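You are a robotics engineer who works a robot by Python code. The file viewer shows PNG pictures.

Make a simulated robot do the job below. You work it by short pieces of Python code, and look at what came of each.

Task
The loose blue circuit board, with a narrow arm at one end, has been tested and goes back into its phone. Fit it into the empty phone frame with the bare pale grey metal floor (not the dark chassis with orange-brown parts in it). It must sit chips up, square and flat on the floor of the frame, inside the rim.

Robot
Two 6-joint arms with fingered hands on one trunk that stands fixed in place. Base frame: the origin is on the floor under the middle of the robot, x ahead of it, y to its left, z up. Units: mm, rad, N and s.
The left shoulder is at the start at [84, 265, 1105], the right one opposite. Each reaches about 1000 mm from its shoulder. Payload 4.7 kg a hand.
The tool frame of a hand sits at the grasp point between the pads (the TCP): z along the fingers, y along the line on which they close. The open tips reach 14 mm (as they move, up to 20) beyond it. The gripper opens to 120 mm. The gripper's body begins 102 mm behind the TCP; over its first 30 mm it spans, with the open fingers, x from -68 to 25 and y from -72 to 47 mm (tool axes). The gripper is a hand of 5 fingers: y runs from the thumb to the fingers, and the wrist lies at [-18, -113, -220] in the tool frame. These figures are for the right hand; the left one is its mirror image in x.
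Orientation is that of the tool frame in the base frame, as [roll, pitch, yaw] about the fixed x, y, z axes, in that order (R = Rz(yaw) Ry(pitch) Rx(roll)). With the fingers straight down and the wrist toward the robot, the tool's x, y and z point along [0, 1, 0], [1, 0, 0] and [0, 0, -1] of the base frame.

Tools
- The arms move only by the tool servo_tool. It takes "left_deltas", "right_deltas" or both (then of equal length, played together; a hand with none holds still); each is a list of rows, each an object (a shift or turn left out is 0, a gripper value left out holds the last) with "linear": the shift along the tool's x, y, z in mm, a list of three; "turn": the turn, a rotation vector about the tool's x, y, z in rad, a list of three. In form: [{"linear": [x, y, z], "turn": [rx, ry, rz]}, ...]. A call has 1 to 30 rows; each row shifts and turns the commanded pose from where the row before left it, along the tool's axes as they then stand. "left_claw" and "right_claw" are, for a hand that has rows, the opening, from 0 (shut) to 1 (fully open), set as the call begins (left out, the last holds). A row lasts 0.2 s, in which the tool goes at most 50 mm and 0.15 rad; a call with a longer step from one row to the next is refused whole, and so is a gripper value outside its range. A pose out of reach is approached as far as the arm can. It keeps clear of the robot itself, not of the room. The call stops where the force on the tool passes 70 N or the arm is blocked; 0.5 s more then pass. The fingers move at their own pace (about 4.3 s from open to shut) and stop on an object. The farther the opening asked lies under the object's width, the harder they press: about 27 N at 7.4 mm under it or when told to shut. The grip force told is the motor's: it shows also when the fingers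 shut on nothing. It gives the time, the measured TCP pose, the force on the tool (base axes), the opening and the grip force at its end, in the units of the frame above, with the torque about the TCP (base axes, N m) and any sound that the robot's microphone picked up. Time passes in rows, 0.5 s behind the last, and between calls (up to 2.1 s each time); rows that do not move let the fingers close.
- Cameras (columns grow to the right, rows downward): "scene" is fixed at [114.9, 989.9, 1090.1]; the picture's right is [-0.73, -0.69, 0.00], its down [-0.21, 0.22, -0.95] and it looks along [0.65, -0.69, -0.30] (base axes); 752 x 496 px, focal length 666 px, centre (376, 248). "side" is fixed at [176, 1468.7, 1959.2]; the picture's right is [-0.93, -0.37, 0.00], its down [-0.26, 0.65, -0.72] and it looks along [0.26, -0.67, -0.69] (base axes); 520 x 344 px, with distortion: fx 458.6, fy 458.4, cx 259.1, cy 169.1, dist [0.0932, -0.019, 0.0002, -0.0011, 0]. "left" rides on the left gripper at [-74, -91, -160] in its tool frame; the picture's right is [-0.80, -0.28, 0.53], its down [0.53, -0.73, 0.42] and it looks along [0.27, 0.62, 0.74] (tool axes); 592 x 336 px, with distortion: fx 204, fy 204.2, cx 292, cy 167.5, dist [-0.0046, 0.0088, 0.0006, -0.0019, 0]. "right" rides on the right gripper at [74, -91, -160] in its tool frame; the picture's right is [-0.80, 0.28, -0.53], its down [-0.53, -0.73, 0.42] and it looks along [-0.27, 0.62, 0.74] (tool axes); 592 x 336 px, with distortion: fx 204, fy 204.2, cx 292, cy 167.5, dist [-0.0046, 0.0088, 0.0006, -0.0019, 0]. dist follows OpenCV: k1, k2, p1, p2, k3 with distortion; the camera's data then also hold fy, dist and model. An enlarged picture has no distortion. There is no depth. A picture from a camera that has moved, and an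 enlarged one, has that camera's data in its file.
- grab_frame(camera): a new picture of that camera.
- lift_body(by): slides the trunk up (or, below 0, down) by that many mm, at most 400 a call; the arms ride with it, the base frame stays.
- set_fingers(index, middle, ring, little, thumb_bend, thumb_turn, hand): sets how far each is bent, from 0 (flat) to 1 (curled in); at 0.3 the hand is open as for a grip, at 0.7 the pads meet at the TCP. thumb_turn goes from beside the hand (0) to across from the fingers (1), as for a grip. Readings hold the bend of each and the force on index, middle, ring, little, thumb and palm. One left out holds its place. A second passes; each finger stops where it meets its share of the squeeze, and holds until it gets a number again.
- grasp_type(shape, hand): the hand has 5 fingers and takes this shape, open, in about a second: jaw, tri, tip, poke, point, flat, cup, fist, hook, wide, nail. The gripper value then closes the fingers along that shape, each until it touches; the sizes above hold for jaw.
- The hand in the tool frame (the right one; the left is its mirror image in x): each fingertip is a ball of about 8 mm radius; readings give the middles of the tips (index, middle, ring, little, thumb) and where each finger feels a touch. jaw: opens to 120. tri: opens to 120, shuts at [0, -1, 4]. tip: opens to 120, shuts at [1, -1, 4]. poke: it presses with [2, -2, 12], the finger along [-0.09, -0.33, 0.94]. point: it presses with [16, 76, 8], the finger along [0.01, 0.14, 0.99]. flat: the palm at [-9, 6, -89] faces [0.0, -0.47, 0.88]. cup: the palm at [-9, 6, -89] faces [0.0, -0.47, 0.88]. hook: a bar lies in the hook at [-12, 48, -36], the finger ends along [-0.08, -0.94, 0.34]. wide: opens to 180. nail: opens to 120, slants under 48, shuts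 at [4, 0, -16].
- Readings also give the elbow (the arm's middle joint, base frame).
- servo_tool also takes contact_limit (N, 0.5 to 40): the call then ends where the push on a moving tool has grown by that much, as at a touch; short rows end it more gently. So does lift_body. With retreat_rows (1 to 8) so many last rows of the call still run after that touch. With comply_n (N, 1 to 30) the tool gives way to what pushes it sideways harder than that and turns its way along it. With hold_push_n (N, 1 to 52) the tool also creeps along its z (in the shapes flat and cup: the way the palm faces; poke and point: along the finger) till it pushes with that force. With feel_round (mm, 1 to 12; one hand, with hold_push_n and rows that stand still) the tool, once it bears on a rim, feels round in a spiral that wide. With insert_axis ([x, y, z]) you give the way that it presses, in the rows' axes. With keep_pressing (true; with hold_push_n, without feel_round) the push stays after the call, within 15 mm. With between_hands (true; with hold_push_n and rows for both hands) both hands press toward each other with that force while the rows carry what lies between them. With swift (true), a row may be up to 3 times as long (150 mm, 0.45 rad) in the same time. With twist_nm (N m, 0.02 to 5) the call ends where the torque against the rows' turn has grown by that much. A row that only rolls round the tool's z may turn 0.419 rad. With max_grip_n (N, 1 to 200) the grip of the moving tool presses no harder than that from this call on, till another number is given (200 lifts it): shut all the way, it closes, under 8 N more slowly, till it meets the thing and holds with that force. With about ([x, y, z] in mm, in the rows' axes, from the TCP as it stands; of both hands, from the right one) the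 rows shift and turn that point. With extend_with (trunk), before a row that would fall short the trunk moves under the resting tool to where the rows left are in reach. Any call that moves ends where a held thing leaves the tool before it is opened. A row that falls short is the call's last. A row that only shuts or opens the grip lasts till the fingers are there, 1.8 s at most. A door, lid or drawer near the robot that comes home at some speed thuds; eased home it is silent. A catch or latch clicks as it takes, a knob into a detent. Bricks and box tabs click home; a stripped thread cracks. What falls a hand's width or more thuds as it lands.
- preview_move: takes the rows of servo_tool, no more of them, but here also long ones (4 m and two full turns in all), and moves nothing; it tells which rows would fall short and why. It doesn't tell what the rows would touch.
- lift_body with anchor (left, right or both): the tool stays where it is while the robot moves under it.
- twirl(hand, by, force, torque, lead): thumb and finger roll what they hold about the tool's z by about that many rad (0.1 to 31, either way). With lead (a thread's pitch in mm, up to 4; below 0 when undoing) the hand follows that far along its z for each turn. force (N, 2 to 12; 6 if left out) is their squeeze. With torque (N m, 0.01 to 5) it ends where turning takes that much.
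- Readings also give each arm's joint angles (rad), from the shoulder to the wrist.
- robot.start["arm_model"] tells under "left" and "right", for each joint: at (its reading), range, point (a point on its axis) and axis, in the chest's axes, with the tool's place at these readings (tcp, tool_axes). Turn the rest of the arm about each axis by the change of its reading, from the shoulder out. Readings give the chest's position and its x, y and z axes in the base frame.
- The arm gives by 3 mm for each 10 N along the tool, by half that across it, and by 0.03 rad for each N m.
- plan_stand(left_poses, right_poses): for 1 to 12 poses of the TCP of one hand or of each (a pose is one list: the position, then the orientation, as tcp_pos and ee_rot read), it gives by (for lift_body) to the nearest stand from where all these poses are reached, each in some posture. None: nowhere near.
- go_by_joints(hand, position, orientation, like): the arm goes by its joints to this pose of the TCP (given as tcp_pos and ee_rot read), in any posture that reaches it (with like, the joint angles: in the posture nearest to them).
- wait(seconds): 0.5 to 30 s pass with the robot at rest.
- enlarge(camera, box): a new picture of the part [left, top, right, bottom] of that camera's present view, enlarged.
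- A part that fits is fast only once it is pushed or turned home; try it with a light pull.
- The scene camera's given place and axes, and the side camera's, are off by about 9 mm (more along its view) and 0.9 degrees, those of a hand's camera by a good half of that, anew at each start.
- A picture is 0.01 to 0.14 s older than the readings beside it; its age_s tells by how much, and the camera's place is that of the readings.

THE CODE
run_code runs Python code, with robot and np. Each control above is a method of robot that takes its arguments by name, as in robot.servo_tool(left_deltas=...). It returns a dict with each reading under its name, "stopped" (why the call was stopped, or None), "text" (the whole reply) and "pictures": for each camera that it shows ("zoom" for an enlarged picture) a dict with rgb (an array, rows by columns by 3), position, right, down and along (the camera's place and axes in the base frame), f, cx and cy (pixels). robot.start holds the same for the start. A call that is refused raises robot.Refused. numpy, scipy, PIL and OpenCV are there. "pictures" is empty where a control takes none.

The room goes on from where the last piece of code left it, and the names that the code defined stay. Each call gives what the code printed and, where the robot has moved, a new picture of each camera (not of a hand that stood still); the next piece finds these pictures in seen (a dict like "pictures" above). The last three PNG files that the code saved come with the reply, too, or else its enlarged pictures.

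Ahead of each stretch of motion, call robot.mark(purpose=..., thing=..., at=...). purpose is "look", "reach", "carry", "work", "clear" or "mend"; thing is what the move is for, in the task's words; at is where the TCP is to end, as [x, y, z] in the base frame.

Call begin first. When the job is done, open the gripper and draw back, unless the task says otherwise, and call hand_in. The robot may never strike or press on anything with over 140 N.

Request:
begin()

```text
The code runs in /workdir/runs/start0.
t: 0.0
left_tcp_pos: [682.5, 494.7, 918.7]
left_ee_rot: [-3.14, 0.003, 1.568]
left_wrist_force: [-0.3, -0.3, -0.3]
left_moment: [0.0, -0.01, -0.01]
left_width: 119.7
left_grasp_force: 0.1
left_shape: jaw
left_bend: [0.3, 0.3, 0.3, 0.3, 0.3, 0.97]
left_finger forces: [0.0, 0.1, 0.0, 0.1, 0.1, 0.1]
left_fingertips: [[-7.0, 68.2, 3.5], [12.6, 68.3, 4.7], [32.6, 68.5, 0.3], [51.0, 67.0, -22.0], [0.5, -69.7, 3.1]]
left_joint angles: [0.658, 0.951, 0.0, 1.738, 0.894, -1.663, 0.311]
left_elbow: [317.9, 586.4, 942.7]
right_tcp_pos: [708.6, 30.4, 921.2]
right_ee_rot: [-3.141, 0.002, 1.57]
right_wrist_force: [0.0, -0.9, -0.3]
right_moment: [0.0, 0.02, 0.01]
right_width: 119.4
right_grasp_force: 0.0
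right_shape: jaw
right_bend: [0.3, 0.3, 0.3, 0.3, 0.3, 0.97]
right_finger forces: [0.0, 0.1, 0.1, 0.0, 0.0, 0.1]
right_fingertips: [[6.4, 68.2, 3.9], [-12.1, 67.6, 5.3], [-33.5, 68.9, -0.1], [-51.8, 67.1, -22.3], [-0.6, -69.0, 2.5]]
right_joint angles: [1.016, -0.304, 0.0, 1.618, 2.786, 1.95, -2.889]
right_elbow: [404.2, -79.2, 887.6]
trunk travel left (down, up): [-577.0, 363.0]
chest position: [5.2, 3.9, 1099.3]
chest axes: [[1.0, 0.0, -0.0046], [0.0, 1.0, -0.0025], [0.0046, 0.0025, 1.0]]
at 0 s; pictures: scene, right, left, side
```

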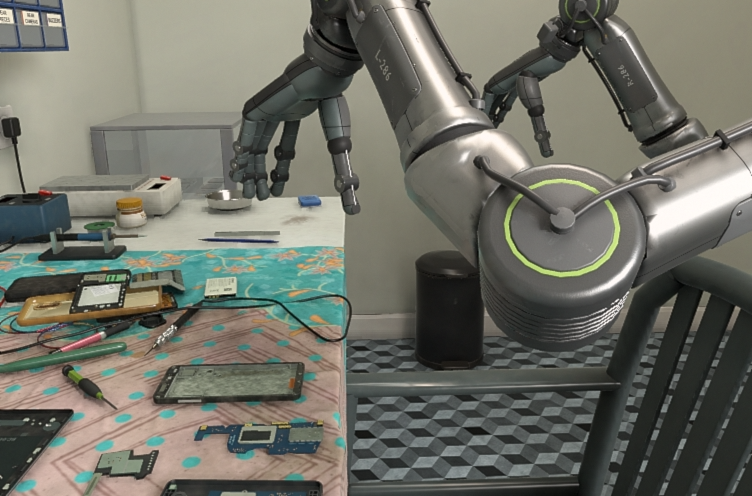

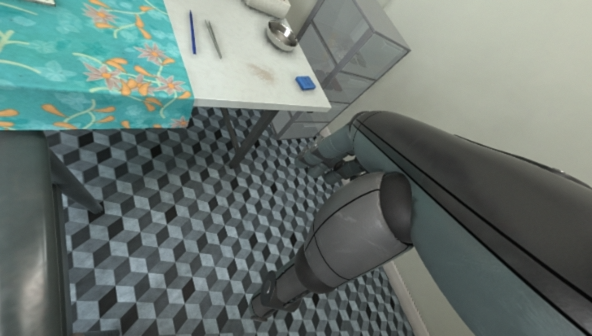

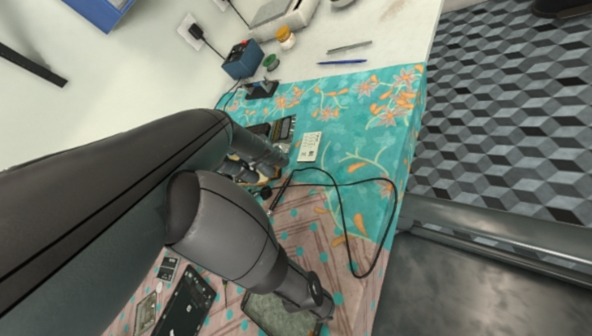

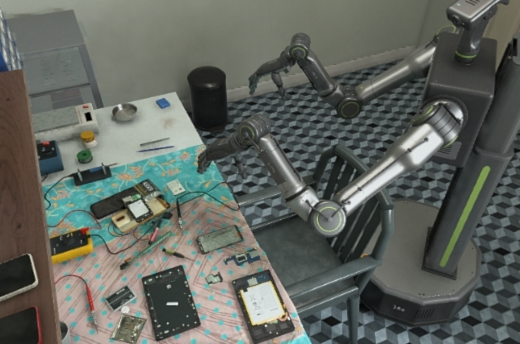

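```python
import numpy as np, cv2
from PIL import Image
S=robot.start
print(S.keys())
for k,v in S['pictures'].items():
    print(k,{a:(b if a!='rgb' else b.shape) for a,b in v.items()})
print(S['arm_model'])
z1=robot.enlarge(camera='scene',box=[140,345,350,485])
z2=robot.enlarge(camera='side',box=[180,210,300,290])
print({a:(b if a!='rgb' else b.shape) for a,b in z1['pictures']['zoom'].items()})
```

```text
dict_keys(['stopped', 'text', 't', 'left_tcp_pos', 'left_ee_rot', 'left_wrist_force', 'left_moment', 'left_width', 'left_grasp_force', 'left_shape', 'left_bend', 'left_finger forces', 'left_fingertips', 'left_joint angles', 'left_elbow', 'right_tcp_pos', 'right_ee_rot', 'right_wrist_force', 'right_moment', 'right_width', 'right_grasp_force', 'right_shape', 'right_bend', 'right_finger forces', 'right_fingertips', 'right_joint angles', 'right_elbow', 'trunk travel left (down, up)', 'chest position', 'chest axes', 'pictures', 'arm_model'])
scene {'position': array([ 114.9,  989.9, 1090.1]), 'right': array([-0.7277, -0.6859,  0.    ]), 'down': array([-0.2057,  0.2182, -0.954 ]), 'along': array([ 0.6543, -0.6942, -0.2998]), 'f': 666.1, 'cx': 376.0, 'cy': 248.0, 'age_s': 0.034, 'rgb': (496, 752, 3)}
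right {'position': array([ 617.2,  104.5, 1078. ]), 'right': array([ 0.279 , -0.8034,  0.5261]), 'down': array([-0.7338, -0.5318, -0.423 ]), 'along': array([ 0.6195, -0.268 , -0.7378]), 'f': 204.0, 'cx': 292.0, 'cy': 167.5, 'fy': 204.2, 'dist': array([-0.0046,  0.0088,  0.0006, -0.0019,  0.    ]), 'model': 'radial', 'age_s': 0.047, 'rgb': (336, 592, 3)}
left {'position': array([ 590.6,  421.1, 1079.2]), 'right': array([-0.2812, -0.8041, -0.5238]), 'down': array([-0.7323,  0.5326, -0.4245]), 'along': array([ 0.6203,  0.2642, -0.7386]), 'f': 204.0, 'cx': 292.0, 'cy': 167.5, 'fy': 204.2, 'dist': array([-0.0046,  0.0088,  0.0006, -0.0019,  0.    ]), 'model': 'radial', 'age_s': 0.044, 'rgb': (336, 592, 3)}
side {'position': array([ 176. , 1468.7, 1959.2]), 'right': array([-0.9299, -0.3679,  0.    ]), 'down': array([-0.2554,  0.6456, -0.7197]), 'along': array([ 0.2647, -0.6692, -0.6943]), 'f': 458.6, 'cx': 259.1, 'cy': 169.1, 'fy': 458.4, 'dist': array([ 0.0932, -0.019 ,  0.0002, -0.0011,  0.    ]), 'model': 'radial', 'age_s': 0.047, 'rgb': (344, 520, 3)}
{'left': {'at': [0.65764, 0.95138, 0.0, 1.738, 0.89308, -1.66312, 0.31049], 'range': [[-1.15192, 2.96706], [-0.40143, 2.56563], [0.0, 0.0], [0.03491, 2.51327], [-2.86234, 2.86234], [-2.00713, 2.00713], [-3.00197, 3.00197]], 'point': [[64.9, 188.5, 1.1], [78.5, 262.7, 5.8], [141.1, 360.8, -47.7], [312.4, 583.9, -153.6], [404.9, 575.4, -96.2], [559.4, 507.3, 47.6], [592.8, 507.5, 4.0]], 'axis': [[0.0014, -0.9546, -0.2979], [0.7888, -0.1821, 0.5871], [0.0, 0.0, 0.0], [0.3738, -0.6162, -0.6933], [-0.6966, 0.3071, -0.6484], [-0.2427, -0.9514, -0.1898], [-0.6081, -0.0032, 0.7938]], 'slides': [False, False, False, False, False, False, False], 'tcp': [674.6, 490.4, -171.9], 'tool_axes': [[0.0001, 1.0, 0.0042], [1.0, -0.0002, 0.0079],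 [0.0079, 0.0041, -1.0]]}, 'right': {'at': [1.01631, -0.30299, 0.0, 1.61827, 2.78555, 1.94988, -2.88835], 'range': [[-1.15192, 2.96706], [-0.40143, 2.56563], [0.0, 0.0], [0.03491, 2.51327], [-2.86234, 2.86234], [-2.00713, 2.00713], [-3.00197, 3.00197]], 'point': [[64.9, -194.0, 0.2], [83.9, -266.5, 10.2], [173.9, -213.3, -63.8], [400.9, -81.2, -210.1], [475.4, -43.5, -139.7], [583.8, 7.4, 47.0], [617.3, 7.5, 3.3]], 'axis': [[-0.0014, -0.9561, 0.2931], [-0.5228, -0.2492, -0.8152], [0.0, 0.0, 0.0], [0.4824, -0.875, -0.0419], [0.4888, 0.2292, 0.8418], [-0.1988, 0.9688, -0.1483], [0.6083, 0.0033, -0.7937]], 'slides': [False, False, False, False, False, False, False], 'tcp': [699.0, 26.1, -172.3], 'tool_axes': [[0.0001, 1.0, 0.0042], [1.0, -0.0002, 0.0081], [0.0081, 0.0042, -1.0]]}}
{'position': array([ 114.9,  989.9, 1090.1]), 'right': array([-0.7277, -0.6859,  0.    ]), 'down': array([-0.2057,  0.2182, -0.954 ]), 'along': array([ 0.6543, -0.6942, -0.2998]), 'f': 2360.0, 'cx': 840.1, 'cy': -343.7, 'age_s': 0.034, 'rgb': (496, 752, 3)}
at 0 s; pictures: 002_zoom.png, 003_zoom.png
```

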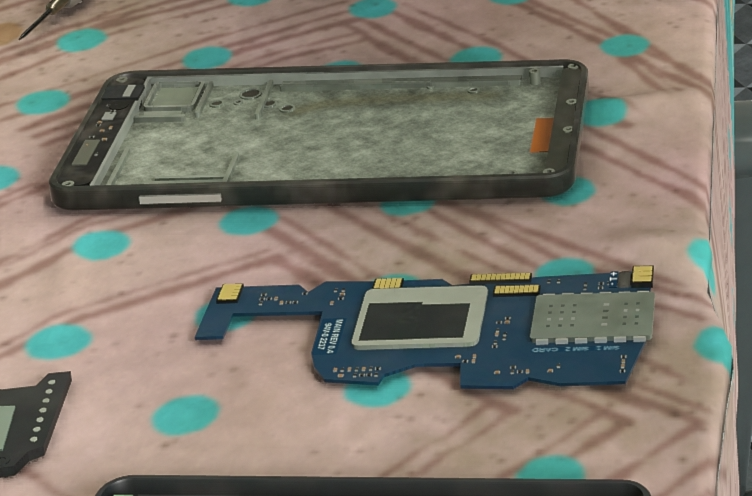

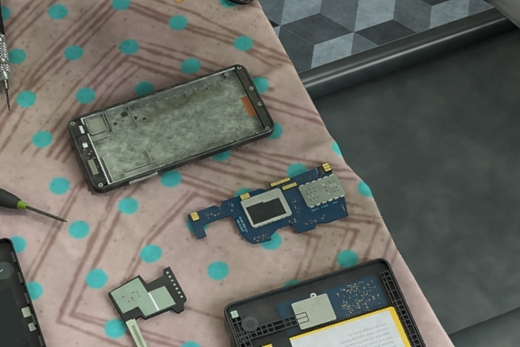

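```python
def zoom(cam,box):
    return robot.enlarge(camera=cam,box=box)['pictures']['zoom']
def save(p,name,scale=1):
    a=p['rgb'] if isinstance(p,dict) else p
    im=Image.fromarray(np.asarray(a).astype(np.uint8))
    if scale!=1: im=im.resize((int(im.width*scale),int(im.height*scale)),Image.LANCZOS)
    im.save(name)
Z={}
Z['sb']=zoom('scene',[190,390,335,486])
Z['sf']=zoom('scene',[148,330,312,438])
Z['db']=zoom('side',[214,240,274,280])
Z['df']=zoom('side',[190,219,250,259])
for k in Z: print(k,{a:(b if a!='rgb' else b.shape) for a,b in Z[k].items()})
save(Z['sb'],'a.png',2);save(Z['sf'],'b.png',2);save(Z['db'],'c.png',2)
```

```text
sb {'position': array([ 114.9,  989.9, 1090.1]), 'right': array([-0.7277, -0.6859,  0.    ]), 'down': array([-0.2057,  0.2182, -0.954 ]), 'along': array([ 0.6543, -0.6942, -0.2998]), 'f': 3441.7, 'cx': 962.4, 'cy': -733.7, 'age_s': 0.034, 'rgb': (496, 752, 3)}
sf {'position': array([ 114.9,  989.9, 1090.1]), 'right': array([-0.7277, -0.6859,  0.    ]), 'down': array([-0.2057,  0.2182, -0.954 ]), 'along': array([ 0.6543, -0.6942, -0.2998]), 'f': 3054.5, 'cx': 1045.5, 'cy': -375.6, 'age_s': 0.034, 'rgb': (496, 752, 3)}
db {'position': array([ 176. , 1468.7, 1959.2]), 'right': array([-0.9299, -0.3679,  0.    ]), 'down': array([-0.2554,  0.6456, -0.7197]), 'along': array([ 0.2647, -0.6692, -0.6943]), 'f': 3988.3, 'cx': 390.6, 'cy': -614.1, 'age_s': 0.047, 'rgb': (347, 520, 3)}
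df {'position': array([ 176. , 1468.7, 1959.2]), 'right': array([-0.9299, -0.3679,  0.    ]), 'down': array([-0.2554,  0.6456, -0.7197]), 'along': array([ 0.2647, -0.6692, -0.6943]), 'f': 3988.3, 'cx': 598.9, 'cy': -432.7, 'age_s': 0.047, 'rgb': (347, 520, 3)}
at 0 s; pictures: a.png, b.png, c.png
```

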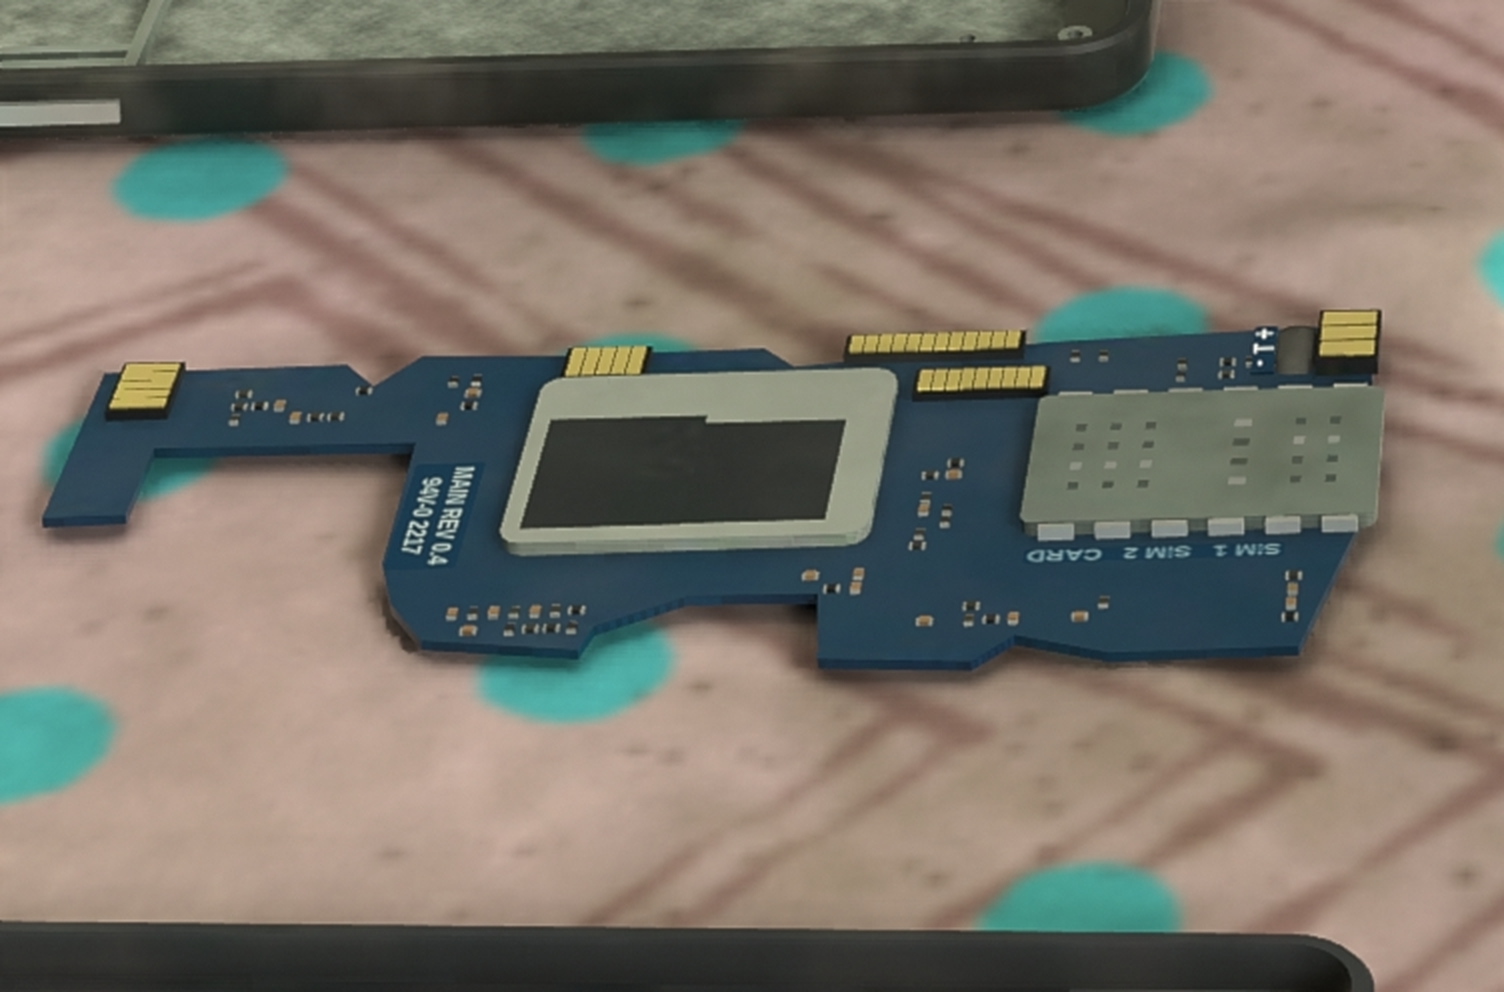

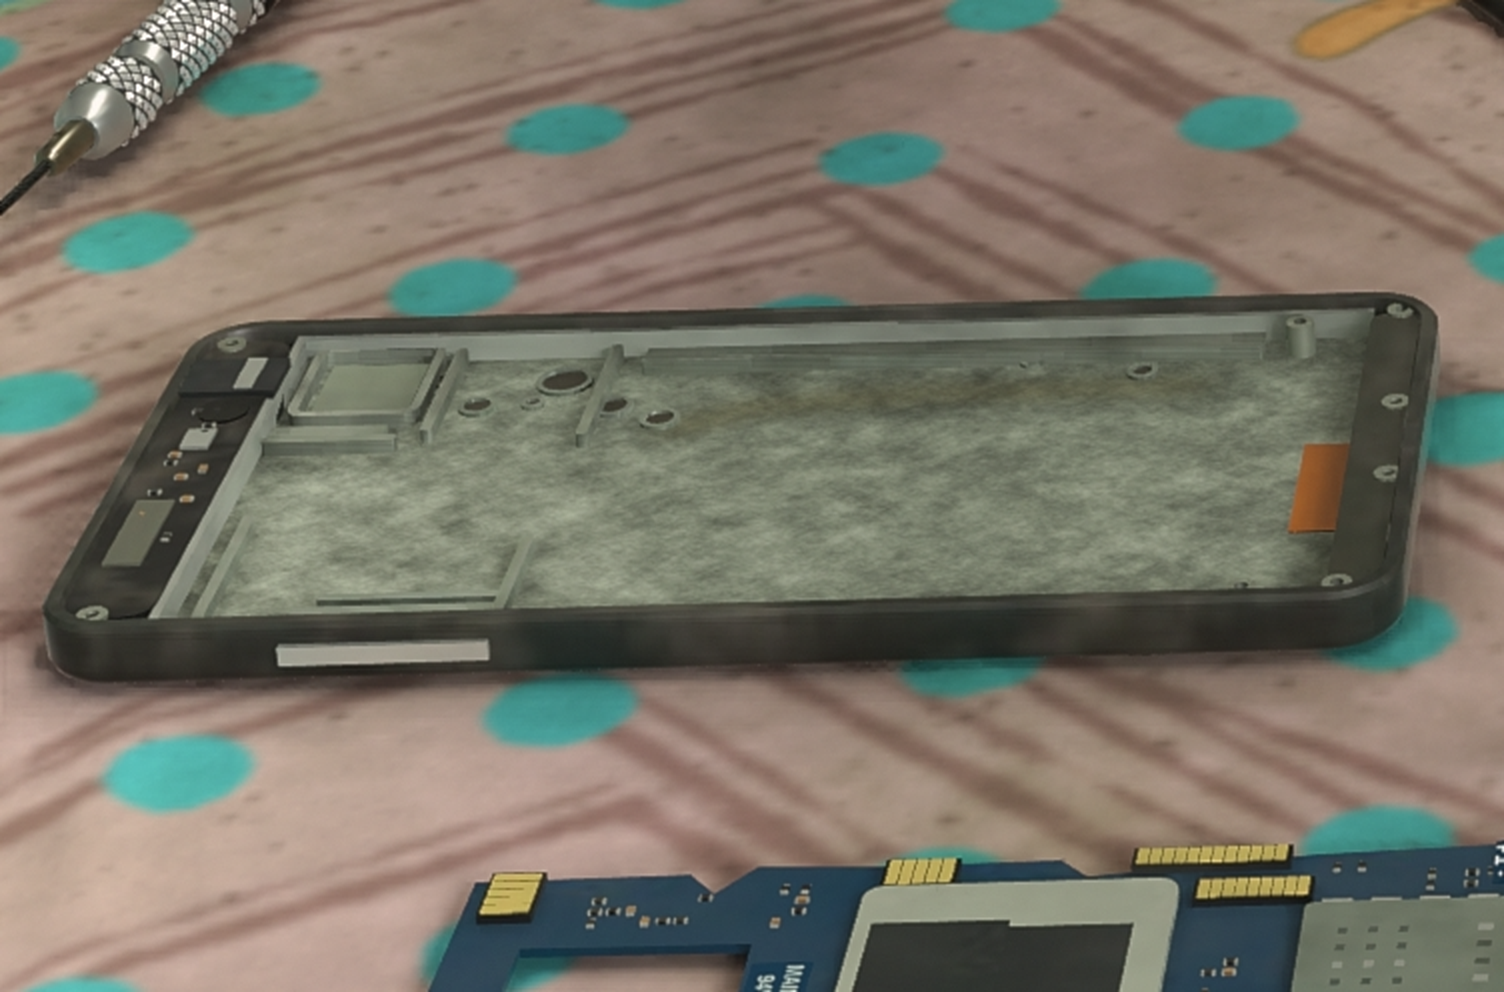

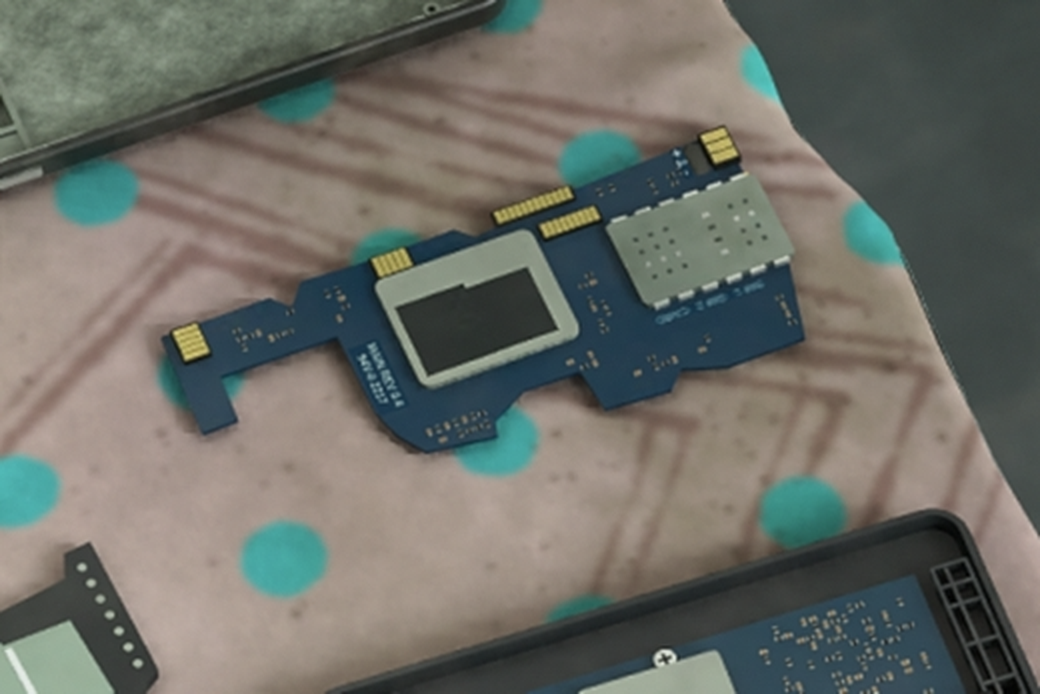

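```python
save(Z['df'],'d.png',2)
```

```text
at 0 s; pictures: d.png
```

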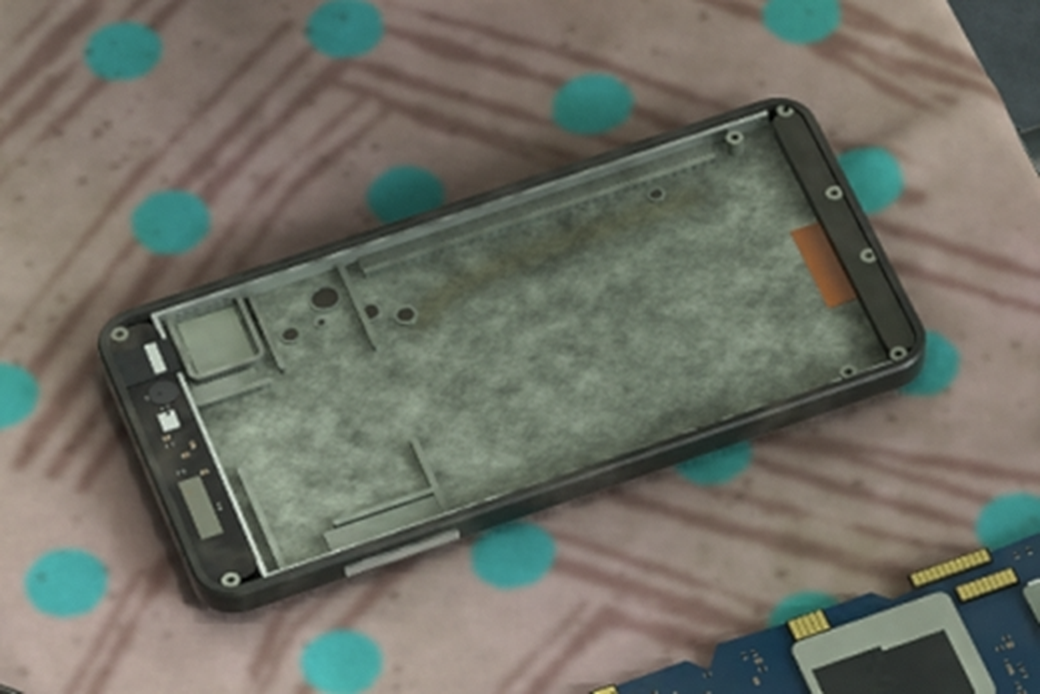

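```python
def ray(p,u,v):
    x=(u-p['cx'])/p['f']; y=(v-p['cy'])/p.get('fy',p['f'])
    if 'dist' in p and p['dist'] is not None:
        K=np.array([[p['f'],0,p['cx']],[0,p.get('fy',p['f']),p['cy']],[0,0,1]])
        x,y=cv2.undistortPoints(np.array([[[u,v]]],float),K,np.array(p['dist']))[0,0]
    d=x*np.array(p['right'])+y*np.array(p['down'])+np.array(p['along'])
    return np.array(p['position'],float),d/np.linalg.norm(d)
def tri(rs):
    A=np.zeros((3,3));b=np.zeros(3)
    for o,d in rs:
        M=np.eye(3)-np.outer(d,d);A+=M;b+=M@o
    X=np.linalg.solve(A,b)
    return X,[np.linalg.norm(np.cross(X-o,d)) for o,d in rs]
def proj(p,X):
    X=np.asarray(X,float);D=X-np.array(p['position'])
    z=D@np.array(p['along']);x=D@np.array(p['right'])/z;y=D@np.array(p['down'])/z
    if 'dist' in p and p['dist'] is not None:
        k1,k2,p1,p2,k3=p['dist'];r2=x*x+y*y;c=1+k1*r2+k2*r2*r2+k3*r2**3
        x,y=x*c+2*p1*x*y+p2*(r2+2*x*x),y*c+p1*(r2+2*y*y)+2*p2*x*y
    return np.stack([p['cx']+p['f']*x,p['cy']+p.get('fy',p['f'])*y],-1)
def onz(p,u,v,z):
    o,d=ray(p,u,v);return o+d*(z-o[2])/d[2]
prs=[((200,180),(97,191)),((1082,912),(803,512)),((45,520),(203,433)),((1298,650),(804,338)),((820,661),(606,407)),((146,387),(189,341)),((1349,333),(718,145))]
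for a,b in prs:
    print(tri([ray(Z['sb'],a[0]/2,a[1]/2),ray(Z['db'],b[0]/2,b[1]/2)]))
prs=[((232,344),(120,333)),((92,612),(231,579)),((1336,581),(898,353)),((1398,310),(785,111)),((453,287),(171,222)),((178,772),(342,661))]
for a,b in prs:
    print(tri([ray(Z['sf'],a[0]/2,a[1]/2),ray(Z['df'],b[0]/2,b[1]/2)]))
Z['l1']=zoom('left',[200,216,412,336])
Z['sh']=zoom('scene',[215,110,385,222])
Z['dh']=zoom('side',[185,125,275,185])
save(Z['l1'],'a.png',2);save(Z['sh'],'b.png',2);save(Z['dh'],'c.png',2)
```

```text
(array([614.33738951, 696.4931381 , 753.43372357]), [np.float64(4.9004221474315015), np.float64(4.900422147431564)])
(array([466.19229175, 716.3406673 , 759.700097  ]), [np.float64(5.677438072162714), np.float64(5.67743807216273)])
(array([573.77513733, 738.21145748, 755.53764564]), [np.float64(5.242643592417247), np.float64(5.242643592417332)])
(array([479.07481608, 682.86651178, 760.32115718]), [np.float64(5.338655502349132), np.float64(5.338655502349277)])
(array([507.48324056, 708.5423233 , 758.5678956 ]), [np.float64(5.240697096248618), np.float64(5.240697096248366)])
(array([583.91409438, 721.8086854 , 756.38698308]), [np.float64(5.1805963103726596), np.float64(5.180596310372637)])
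(array([508.66934514, 650.5339349 , 762.07065953]), [np.float64(5.216626122210021), np.float64(5.216626122210143)])
(array([702.78640236, 681.48352194, 758.44515924]), [np.float64(4.581157911397296), np.float64(4.581157911397471)])
(array([658.1466996 , 724.2414559 , 759.19473833]), [np.float64(4.857814848344132), np.float64(4.8578148483439865)])
(array([562.51448452, 635.62201164, 763.94461827]), [np.float64(4.903059056309358), np.float64(4.903059056309608)])
(array([605.41706478, 590.38687808, 763.37663402]), [np.float64(4.697715965628938), np.float64(4.697715965628938)])
(array([708.62371768, 649.64113699, 751.710047  ]), [np.float64(4.784020607859548), np.float64(4.784020607859893)])
(array([634.00093927, 728.88343594, 752.31784513]), [np.float64(4.809122858857387), np.float64(4.80912285885722)])
at 0 s; pictures: a.png, b.png, c.png
```

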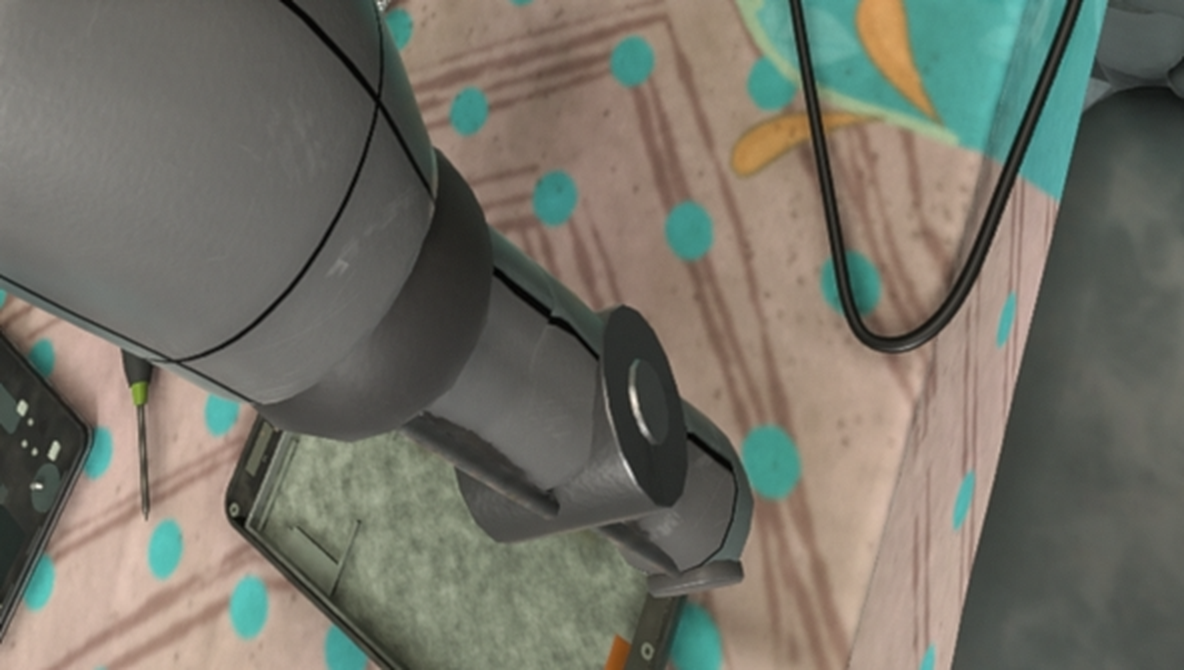

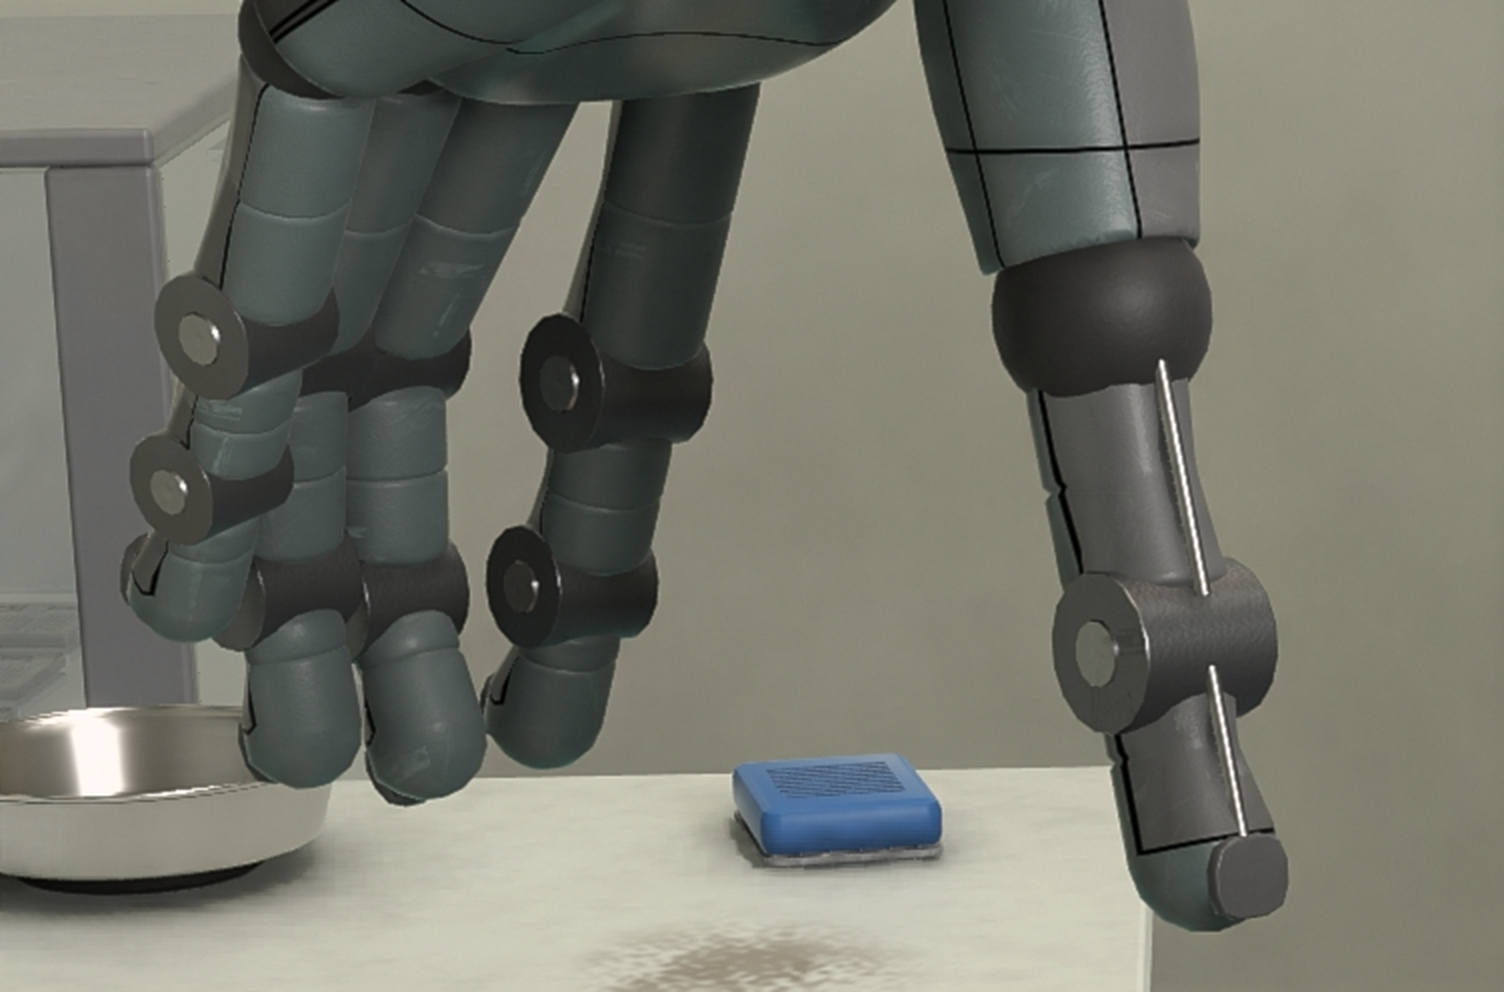

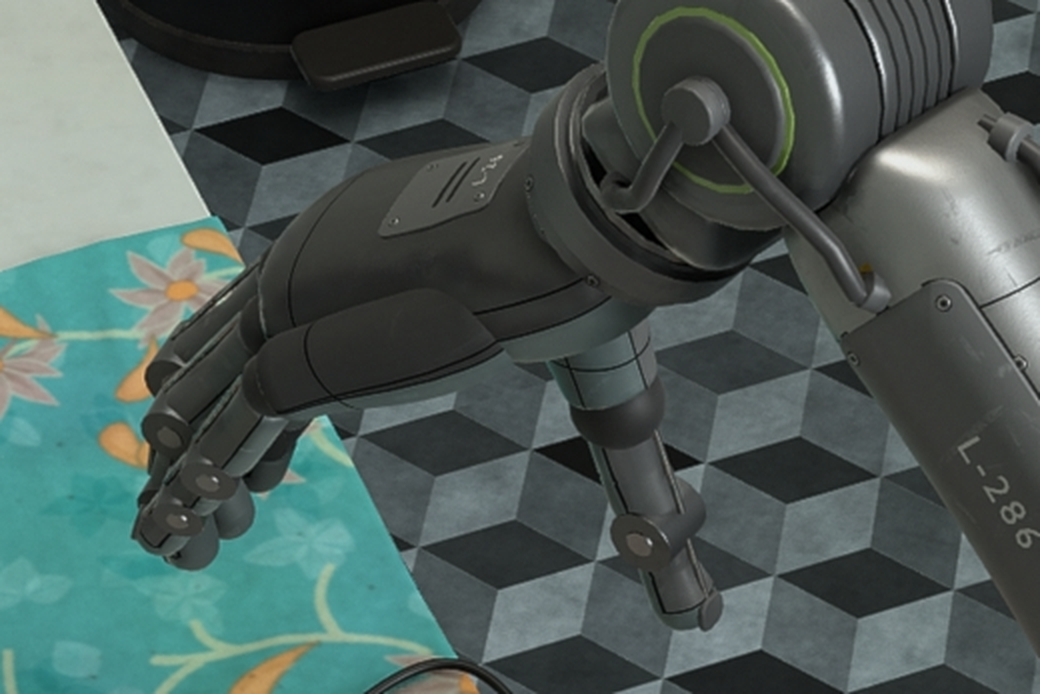

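```python
from scipy.spatial.transform import Rotation as Rot
def ortho(p,x0,x1,y0,y1,z,s):
    # picture: up=+x, left=+y
    xs=np.arange(x1,x0,-1/s);ys=np.arange(y1,y0,-1/s)
    X,Y=np.meshgrid(xs,ys,indexing='ij')
    P=np.stack([X,Y,np.full_like(X,z)],-1)
    uv=proj(p,P).astype(np.float32)-0.5
    dep=(P-p['position'])@p['along']
    uv[dep<=1]=-100
    return cv2.remap(np.asarray(p['rgb']).astype(np.uint8),uv[...,0],uv[...,1],cv2.INTER_CUBIC)
T={}
T['scene']=[zoom('scene',[x,y,x+188,y+124]) for y in (150,260,372) for x in (0,175)]
T['side']=[zoom('side',[x,y,x+130,y+86]) for y in (90,170,250) for x in (60,175)]
T['left']=[zoom('left',[x,y,x+197,y+112]) for y in (0,112,224) for x in (80,260)]
T['right']=[zoom('right',[x,y,x+197,y+112]) for y in (0,30) for x in (0,150)]
def mosaic(ps,*a):
    out=None
    for p in ps:
        o=ortho(p,*a)
        if out is None: out=o
        else:
            m=cv2.erode((o.sum(-1)>0).astype(np.uint8),np.ones((7,7)))>0;out[m]=o[m]
    return out
O={k:mosaic(T[k],400,1400,-200,950,755,0.7) for k in T}
save(np.vstack([np.hstack([O['scene'],O['side']]),np.hstack([O['left'],O['right']])]),'a.png')
Z['srh']=zoom('scene',[465,60,605,165])
Z['drh']=zoom('side',[235,55,325,115])
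save(Z['srh'],'b.png',2);save(Z['drh'],'c.png',2)
```

```text
at 0 s; pictures: a.png, b.png, c.png
```

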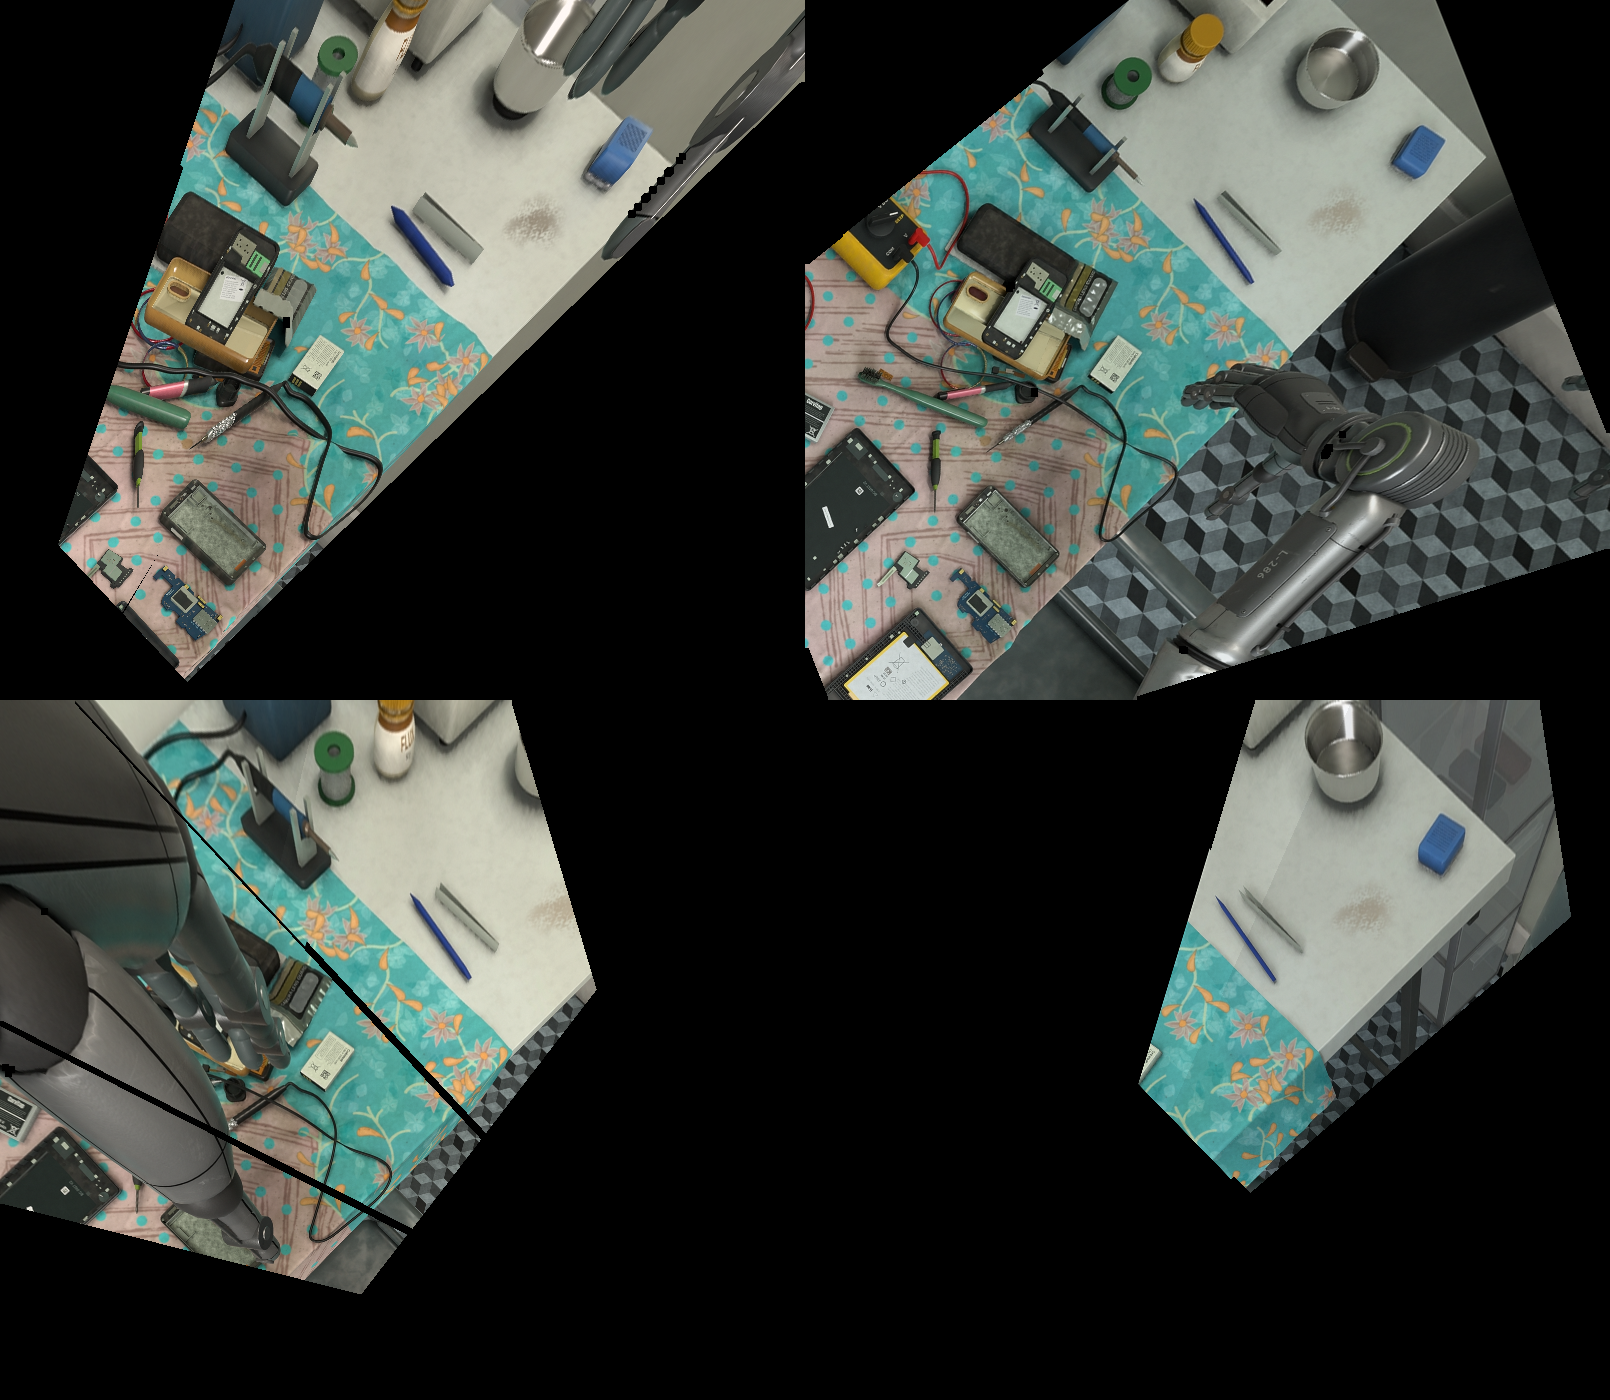

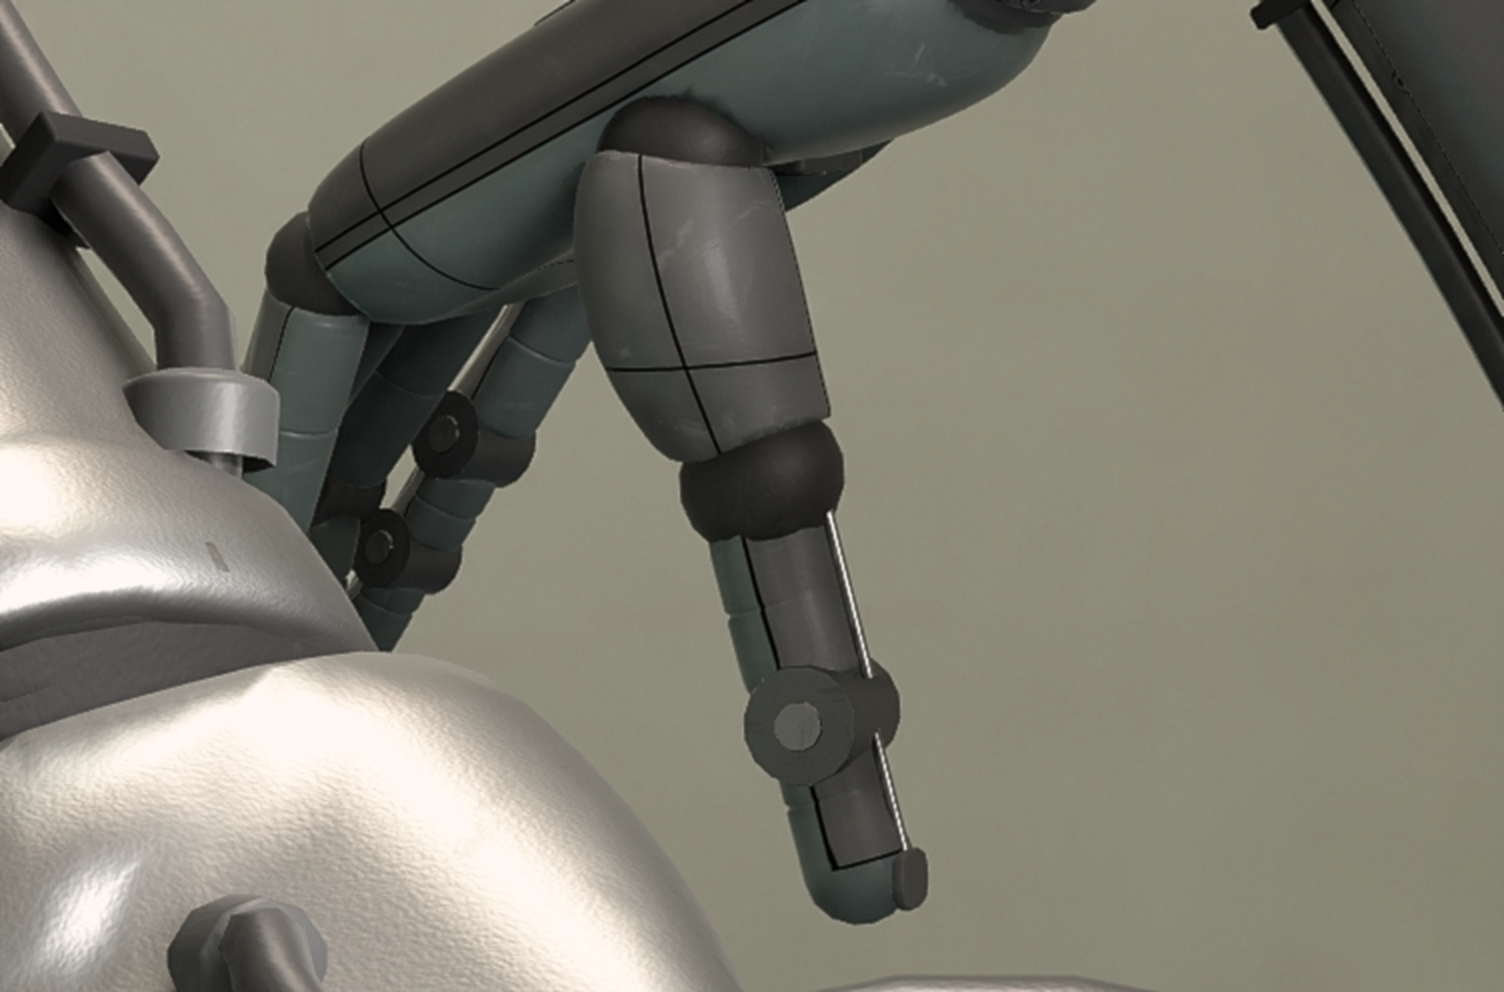

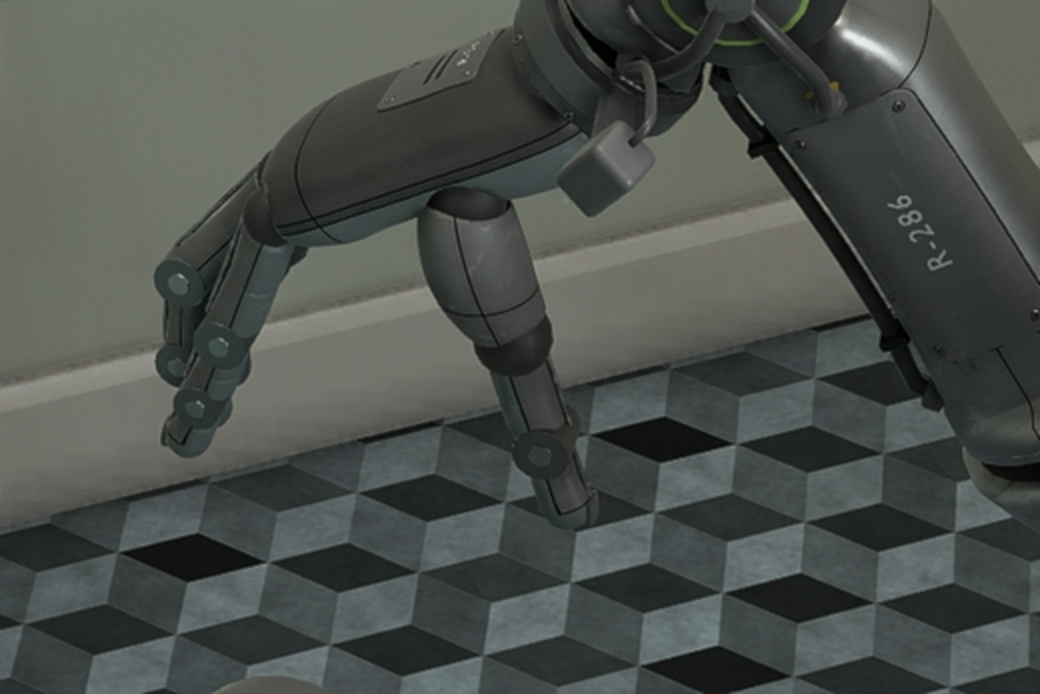

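```python
from scipy.optimize import least_squares
def Rm(rpy): return Rot.from_euler('xyz',rpy).as_matrix()
def tips(r,h): return np.array(r[h+'_tcp_pos'])+np.array(r[h+'_fingertips'])@Rm(r[h+'_ee_rot']).T
def corr(p,c):
    # c: rotation (camera axes) and shift (camera axes)
    A=np.stack([p['right'],p['down'],p['along']],1).astype(float)
    U,_,Vt=np.linalg.svd(A);A=U@Vt
    q=dict(p);B=A@Rot.from_rotvec(c[:3]).as_matrix()
    q['right'],q['down'],q['along']=B.T;q['position']=np.array(p['position'])+A@c[3:]
    return q
def match(A,B,hw=22,sr=30,step=24,thr=0.85):
    def ft(I):
        I=I.astype(np.float32);return cv2.GaussianBlur(I,(0,0),1.2)-cv2.GaussianBlur(I,(0,0),12)
    a=ft(A);b=ft(B);out=[]
    ma=cv2.erode((A.sum(-1)>0).astype(np.uint8),np.ones((2*hw+9,)*2));mb=cv2.erode((B.sum(-1)>0).astype(np.uint8),np.ones((2*hw+9,)*2))
    g=cv2.cvtColor(A,cv2.COLOR_RGB2GRAY)
    mn=cv2.erode(cv2.GaussianBlur(g,(0,0),1),np.ones((2*hw+1,)*2))
    ma=ma*(mn>75)
    pts=cv2.goodFeaturesToTrack(np.ascontiguousarray(a[...,0]),1500,0.03,step,mask=ma.astype(np.uint8),blockSize=21)
    for u,v in pts[:,0].astype(int):
        if min(u,v)<hw+sr or u>=A.shape[1]-hw-sr or v>=A.shape[0]-hw-sr: continue
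        r=cv2.matchTemplate(b[v-hw-sr:v+hw+sr+1,u-hw-sr:u+hw+sr+1],a[v-hw:v+hw+1,u-hw:u+hw+1],cv2.TM_CCOEFF_NORMED)
        _,m,_,(i,j)=cv2.minMaxLoc(r)
        if m<thr or min(i,j)==0 or max(i,j)==2*sr or not mb[v+j-sr,u+i-sr]: continue
        di=0.5*(r[j,i-1]-r[j,i+1])/(r[j,i-1]-2*m+r[j,i+1]);dj=0.5*(r[j-1,i]-r[j+1,i])/(r[j-1,i]-2*m+r[j+1,i])
        out.append((u,v,u+i-sr+di,v+j-sr+dj,m))
    return np.array(out)
def bare(p):
    return {k:p[k] for k in ('position','right','down','along')}|{'f':1000.,'cx':0.,'cy':0.}
cams=['scene','side','left','right']
C={k:np.zeros(6) for k in cams};H=755.
B0={k:bare(T[k][0]) for k in cams}
tl=tips(S,'left');tr=tips(S,'right')
known=[('scene',Z['sh'],(1203,860),tl[4]),('scene',Z['sh'],(543,712),tl[0]),('scene',Z['sh'],(425,740),tl[1]),('scene',Z['sh'],(303,730),tl[2]),('scene',Z['sh'],(185,585),tl[3]),
('scene',Z['srh'],(858,870),tr[4]),('side',Z['dh'],(680,598),tl[4]),('side',Z['dh'],(228,512),tl[0]),('side',Z['dh'],(193,545),tl[1]),('side',Z['drh'],(567,505),tr[4]),('side',Z['drh'],(188,436),tr[0])]
def onzv(p,uv,z):
    d=((uv[:,0:1]-p['cx'])*p['right']+(uv[:,1:2]-p['cy'])*p['down'])/p['f']+p['along']
    return p['position']+d*((z-p['position'][2])/d[:,2:3])
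for it in range(3):
    s=1.5;box=(400,1400,-200,950)
    O={k:mosaic([corr(p,C[k]) for p in T[k]],*box,H,s) for k in cams}
    M=[]
    for a,b in [('side','scene'),('side','left'),('side','right'),('left','right'),('left','scene')]:
        m=match(O[a],O[b],sr=70 if it==0 else 20,thr=0.8 if it==0 else 0.88)
        if len(m)==0: continue
        W=lambda u,v:np.stack([box[1]-v/s,box[3]-u/s,np.full_like(u,H)],1)
        M.append((a,b,proj(corr(B0[a],C[a]),W(m[:,0],m[:,1])),proj(corr(B0[b],C[b]),W(m[:,2],m[:,3]))))
    def res(x,show=False):
        c={k:x[6*i:6*i+6] for i,k in enumerate(cams)};h=x[24];r=[]
        for k in cams:
            f=1 if k in('scene','side') else .55
            r+= [c[k][:3]/(0.01*f),c[k][3:]/(6*f)]
        for a,b,ua,ub in M:
            e=(onzv(corr(B0[a],c[a]),ua,h)-onzv(corr(B0[b],c[b]),ub,h))[:,:2]
            n=np.linalg.norm(e,axis=1,keepdims=True)
            if show: print(a,b,len(e),np.median(n))
            r.append((e/1.0/np.sqrt(1+(n/1.5)**2)**(0.5 if it==0 else 0.9)).ravel())
        for k,p,uv,X in known:
            q=corr(p,c[k]);e=(proj(q,X)-np.array(uv)/2)/p['f']*np.linalg.norm(X-q['position'])
            if show: print(k,e.round(1))
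            r.append(e/0.8)
        return np.concatenate(r)
    sol=least_squares(res,np.concatenate([C[k] for k in cams]+[[H]]),x_scale=np.array(([.01]*3+[5]*3)*4+[5]))
    C={k:sol.x[6*i:6*i+6] for i,k in enumerate(cams)};H=sol.x[24]
res(sol.x,True);np.set_printoptions(suppress=True,precision=4);print(C,H)
print(np.sqrt(np.diag(np.linalg.inv(sol.jac.T@sol.jac))))
```

```text
side scene 106 1.3726287532930952
side left 79 0.49008654800472373
side right 39 0.43976452628700047
left right 39 0.30137253009616327
left scene 85 0.7350968489932426
scene [0.7 1.1]
scene [-1.7  0.4]
scene [-1.2  0.9]
scene [-1.4  1.2]
scene [-1.9  1.1]
scene [-0.4  0.2]
side [-2.5  6.8]
side [ 3.8 -8.3]
side [ 4.9 -4.2]
side [-0.5 -0.4]
side [-1.6 -0.1]
{'scene': array([ 0.0147,  0.009 ,  0.014 , -4.1517,  9.3412, 11.2949]), 'side': array([ 0.0108, -0.0101,  0.0034, 18.0939, -4.4233, 12.3563]), 'left': array([ 0.011 , -0.0003, -0.0026,  1.2433, -5.757 , 11.8626]), 'right': array([ 0.0012,  0.0083,  0.0028,  4.0968, -4.4929,  3.7015])} 752.0382050942006
[0.0008 0.0018 0.0006 1.5994 0.71   1.5722 0.0017 0.0018 0.0015 2.988
 2.7897 3.0207 0.0023 0.0016 0.0014 0.9035 0.95   0.8467 0.0021 0.0029
 0.002  1.6555 0.8946 1.5214 0.6159]
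at 0 s; pictures: none, as the robot has not moved
```

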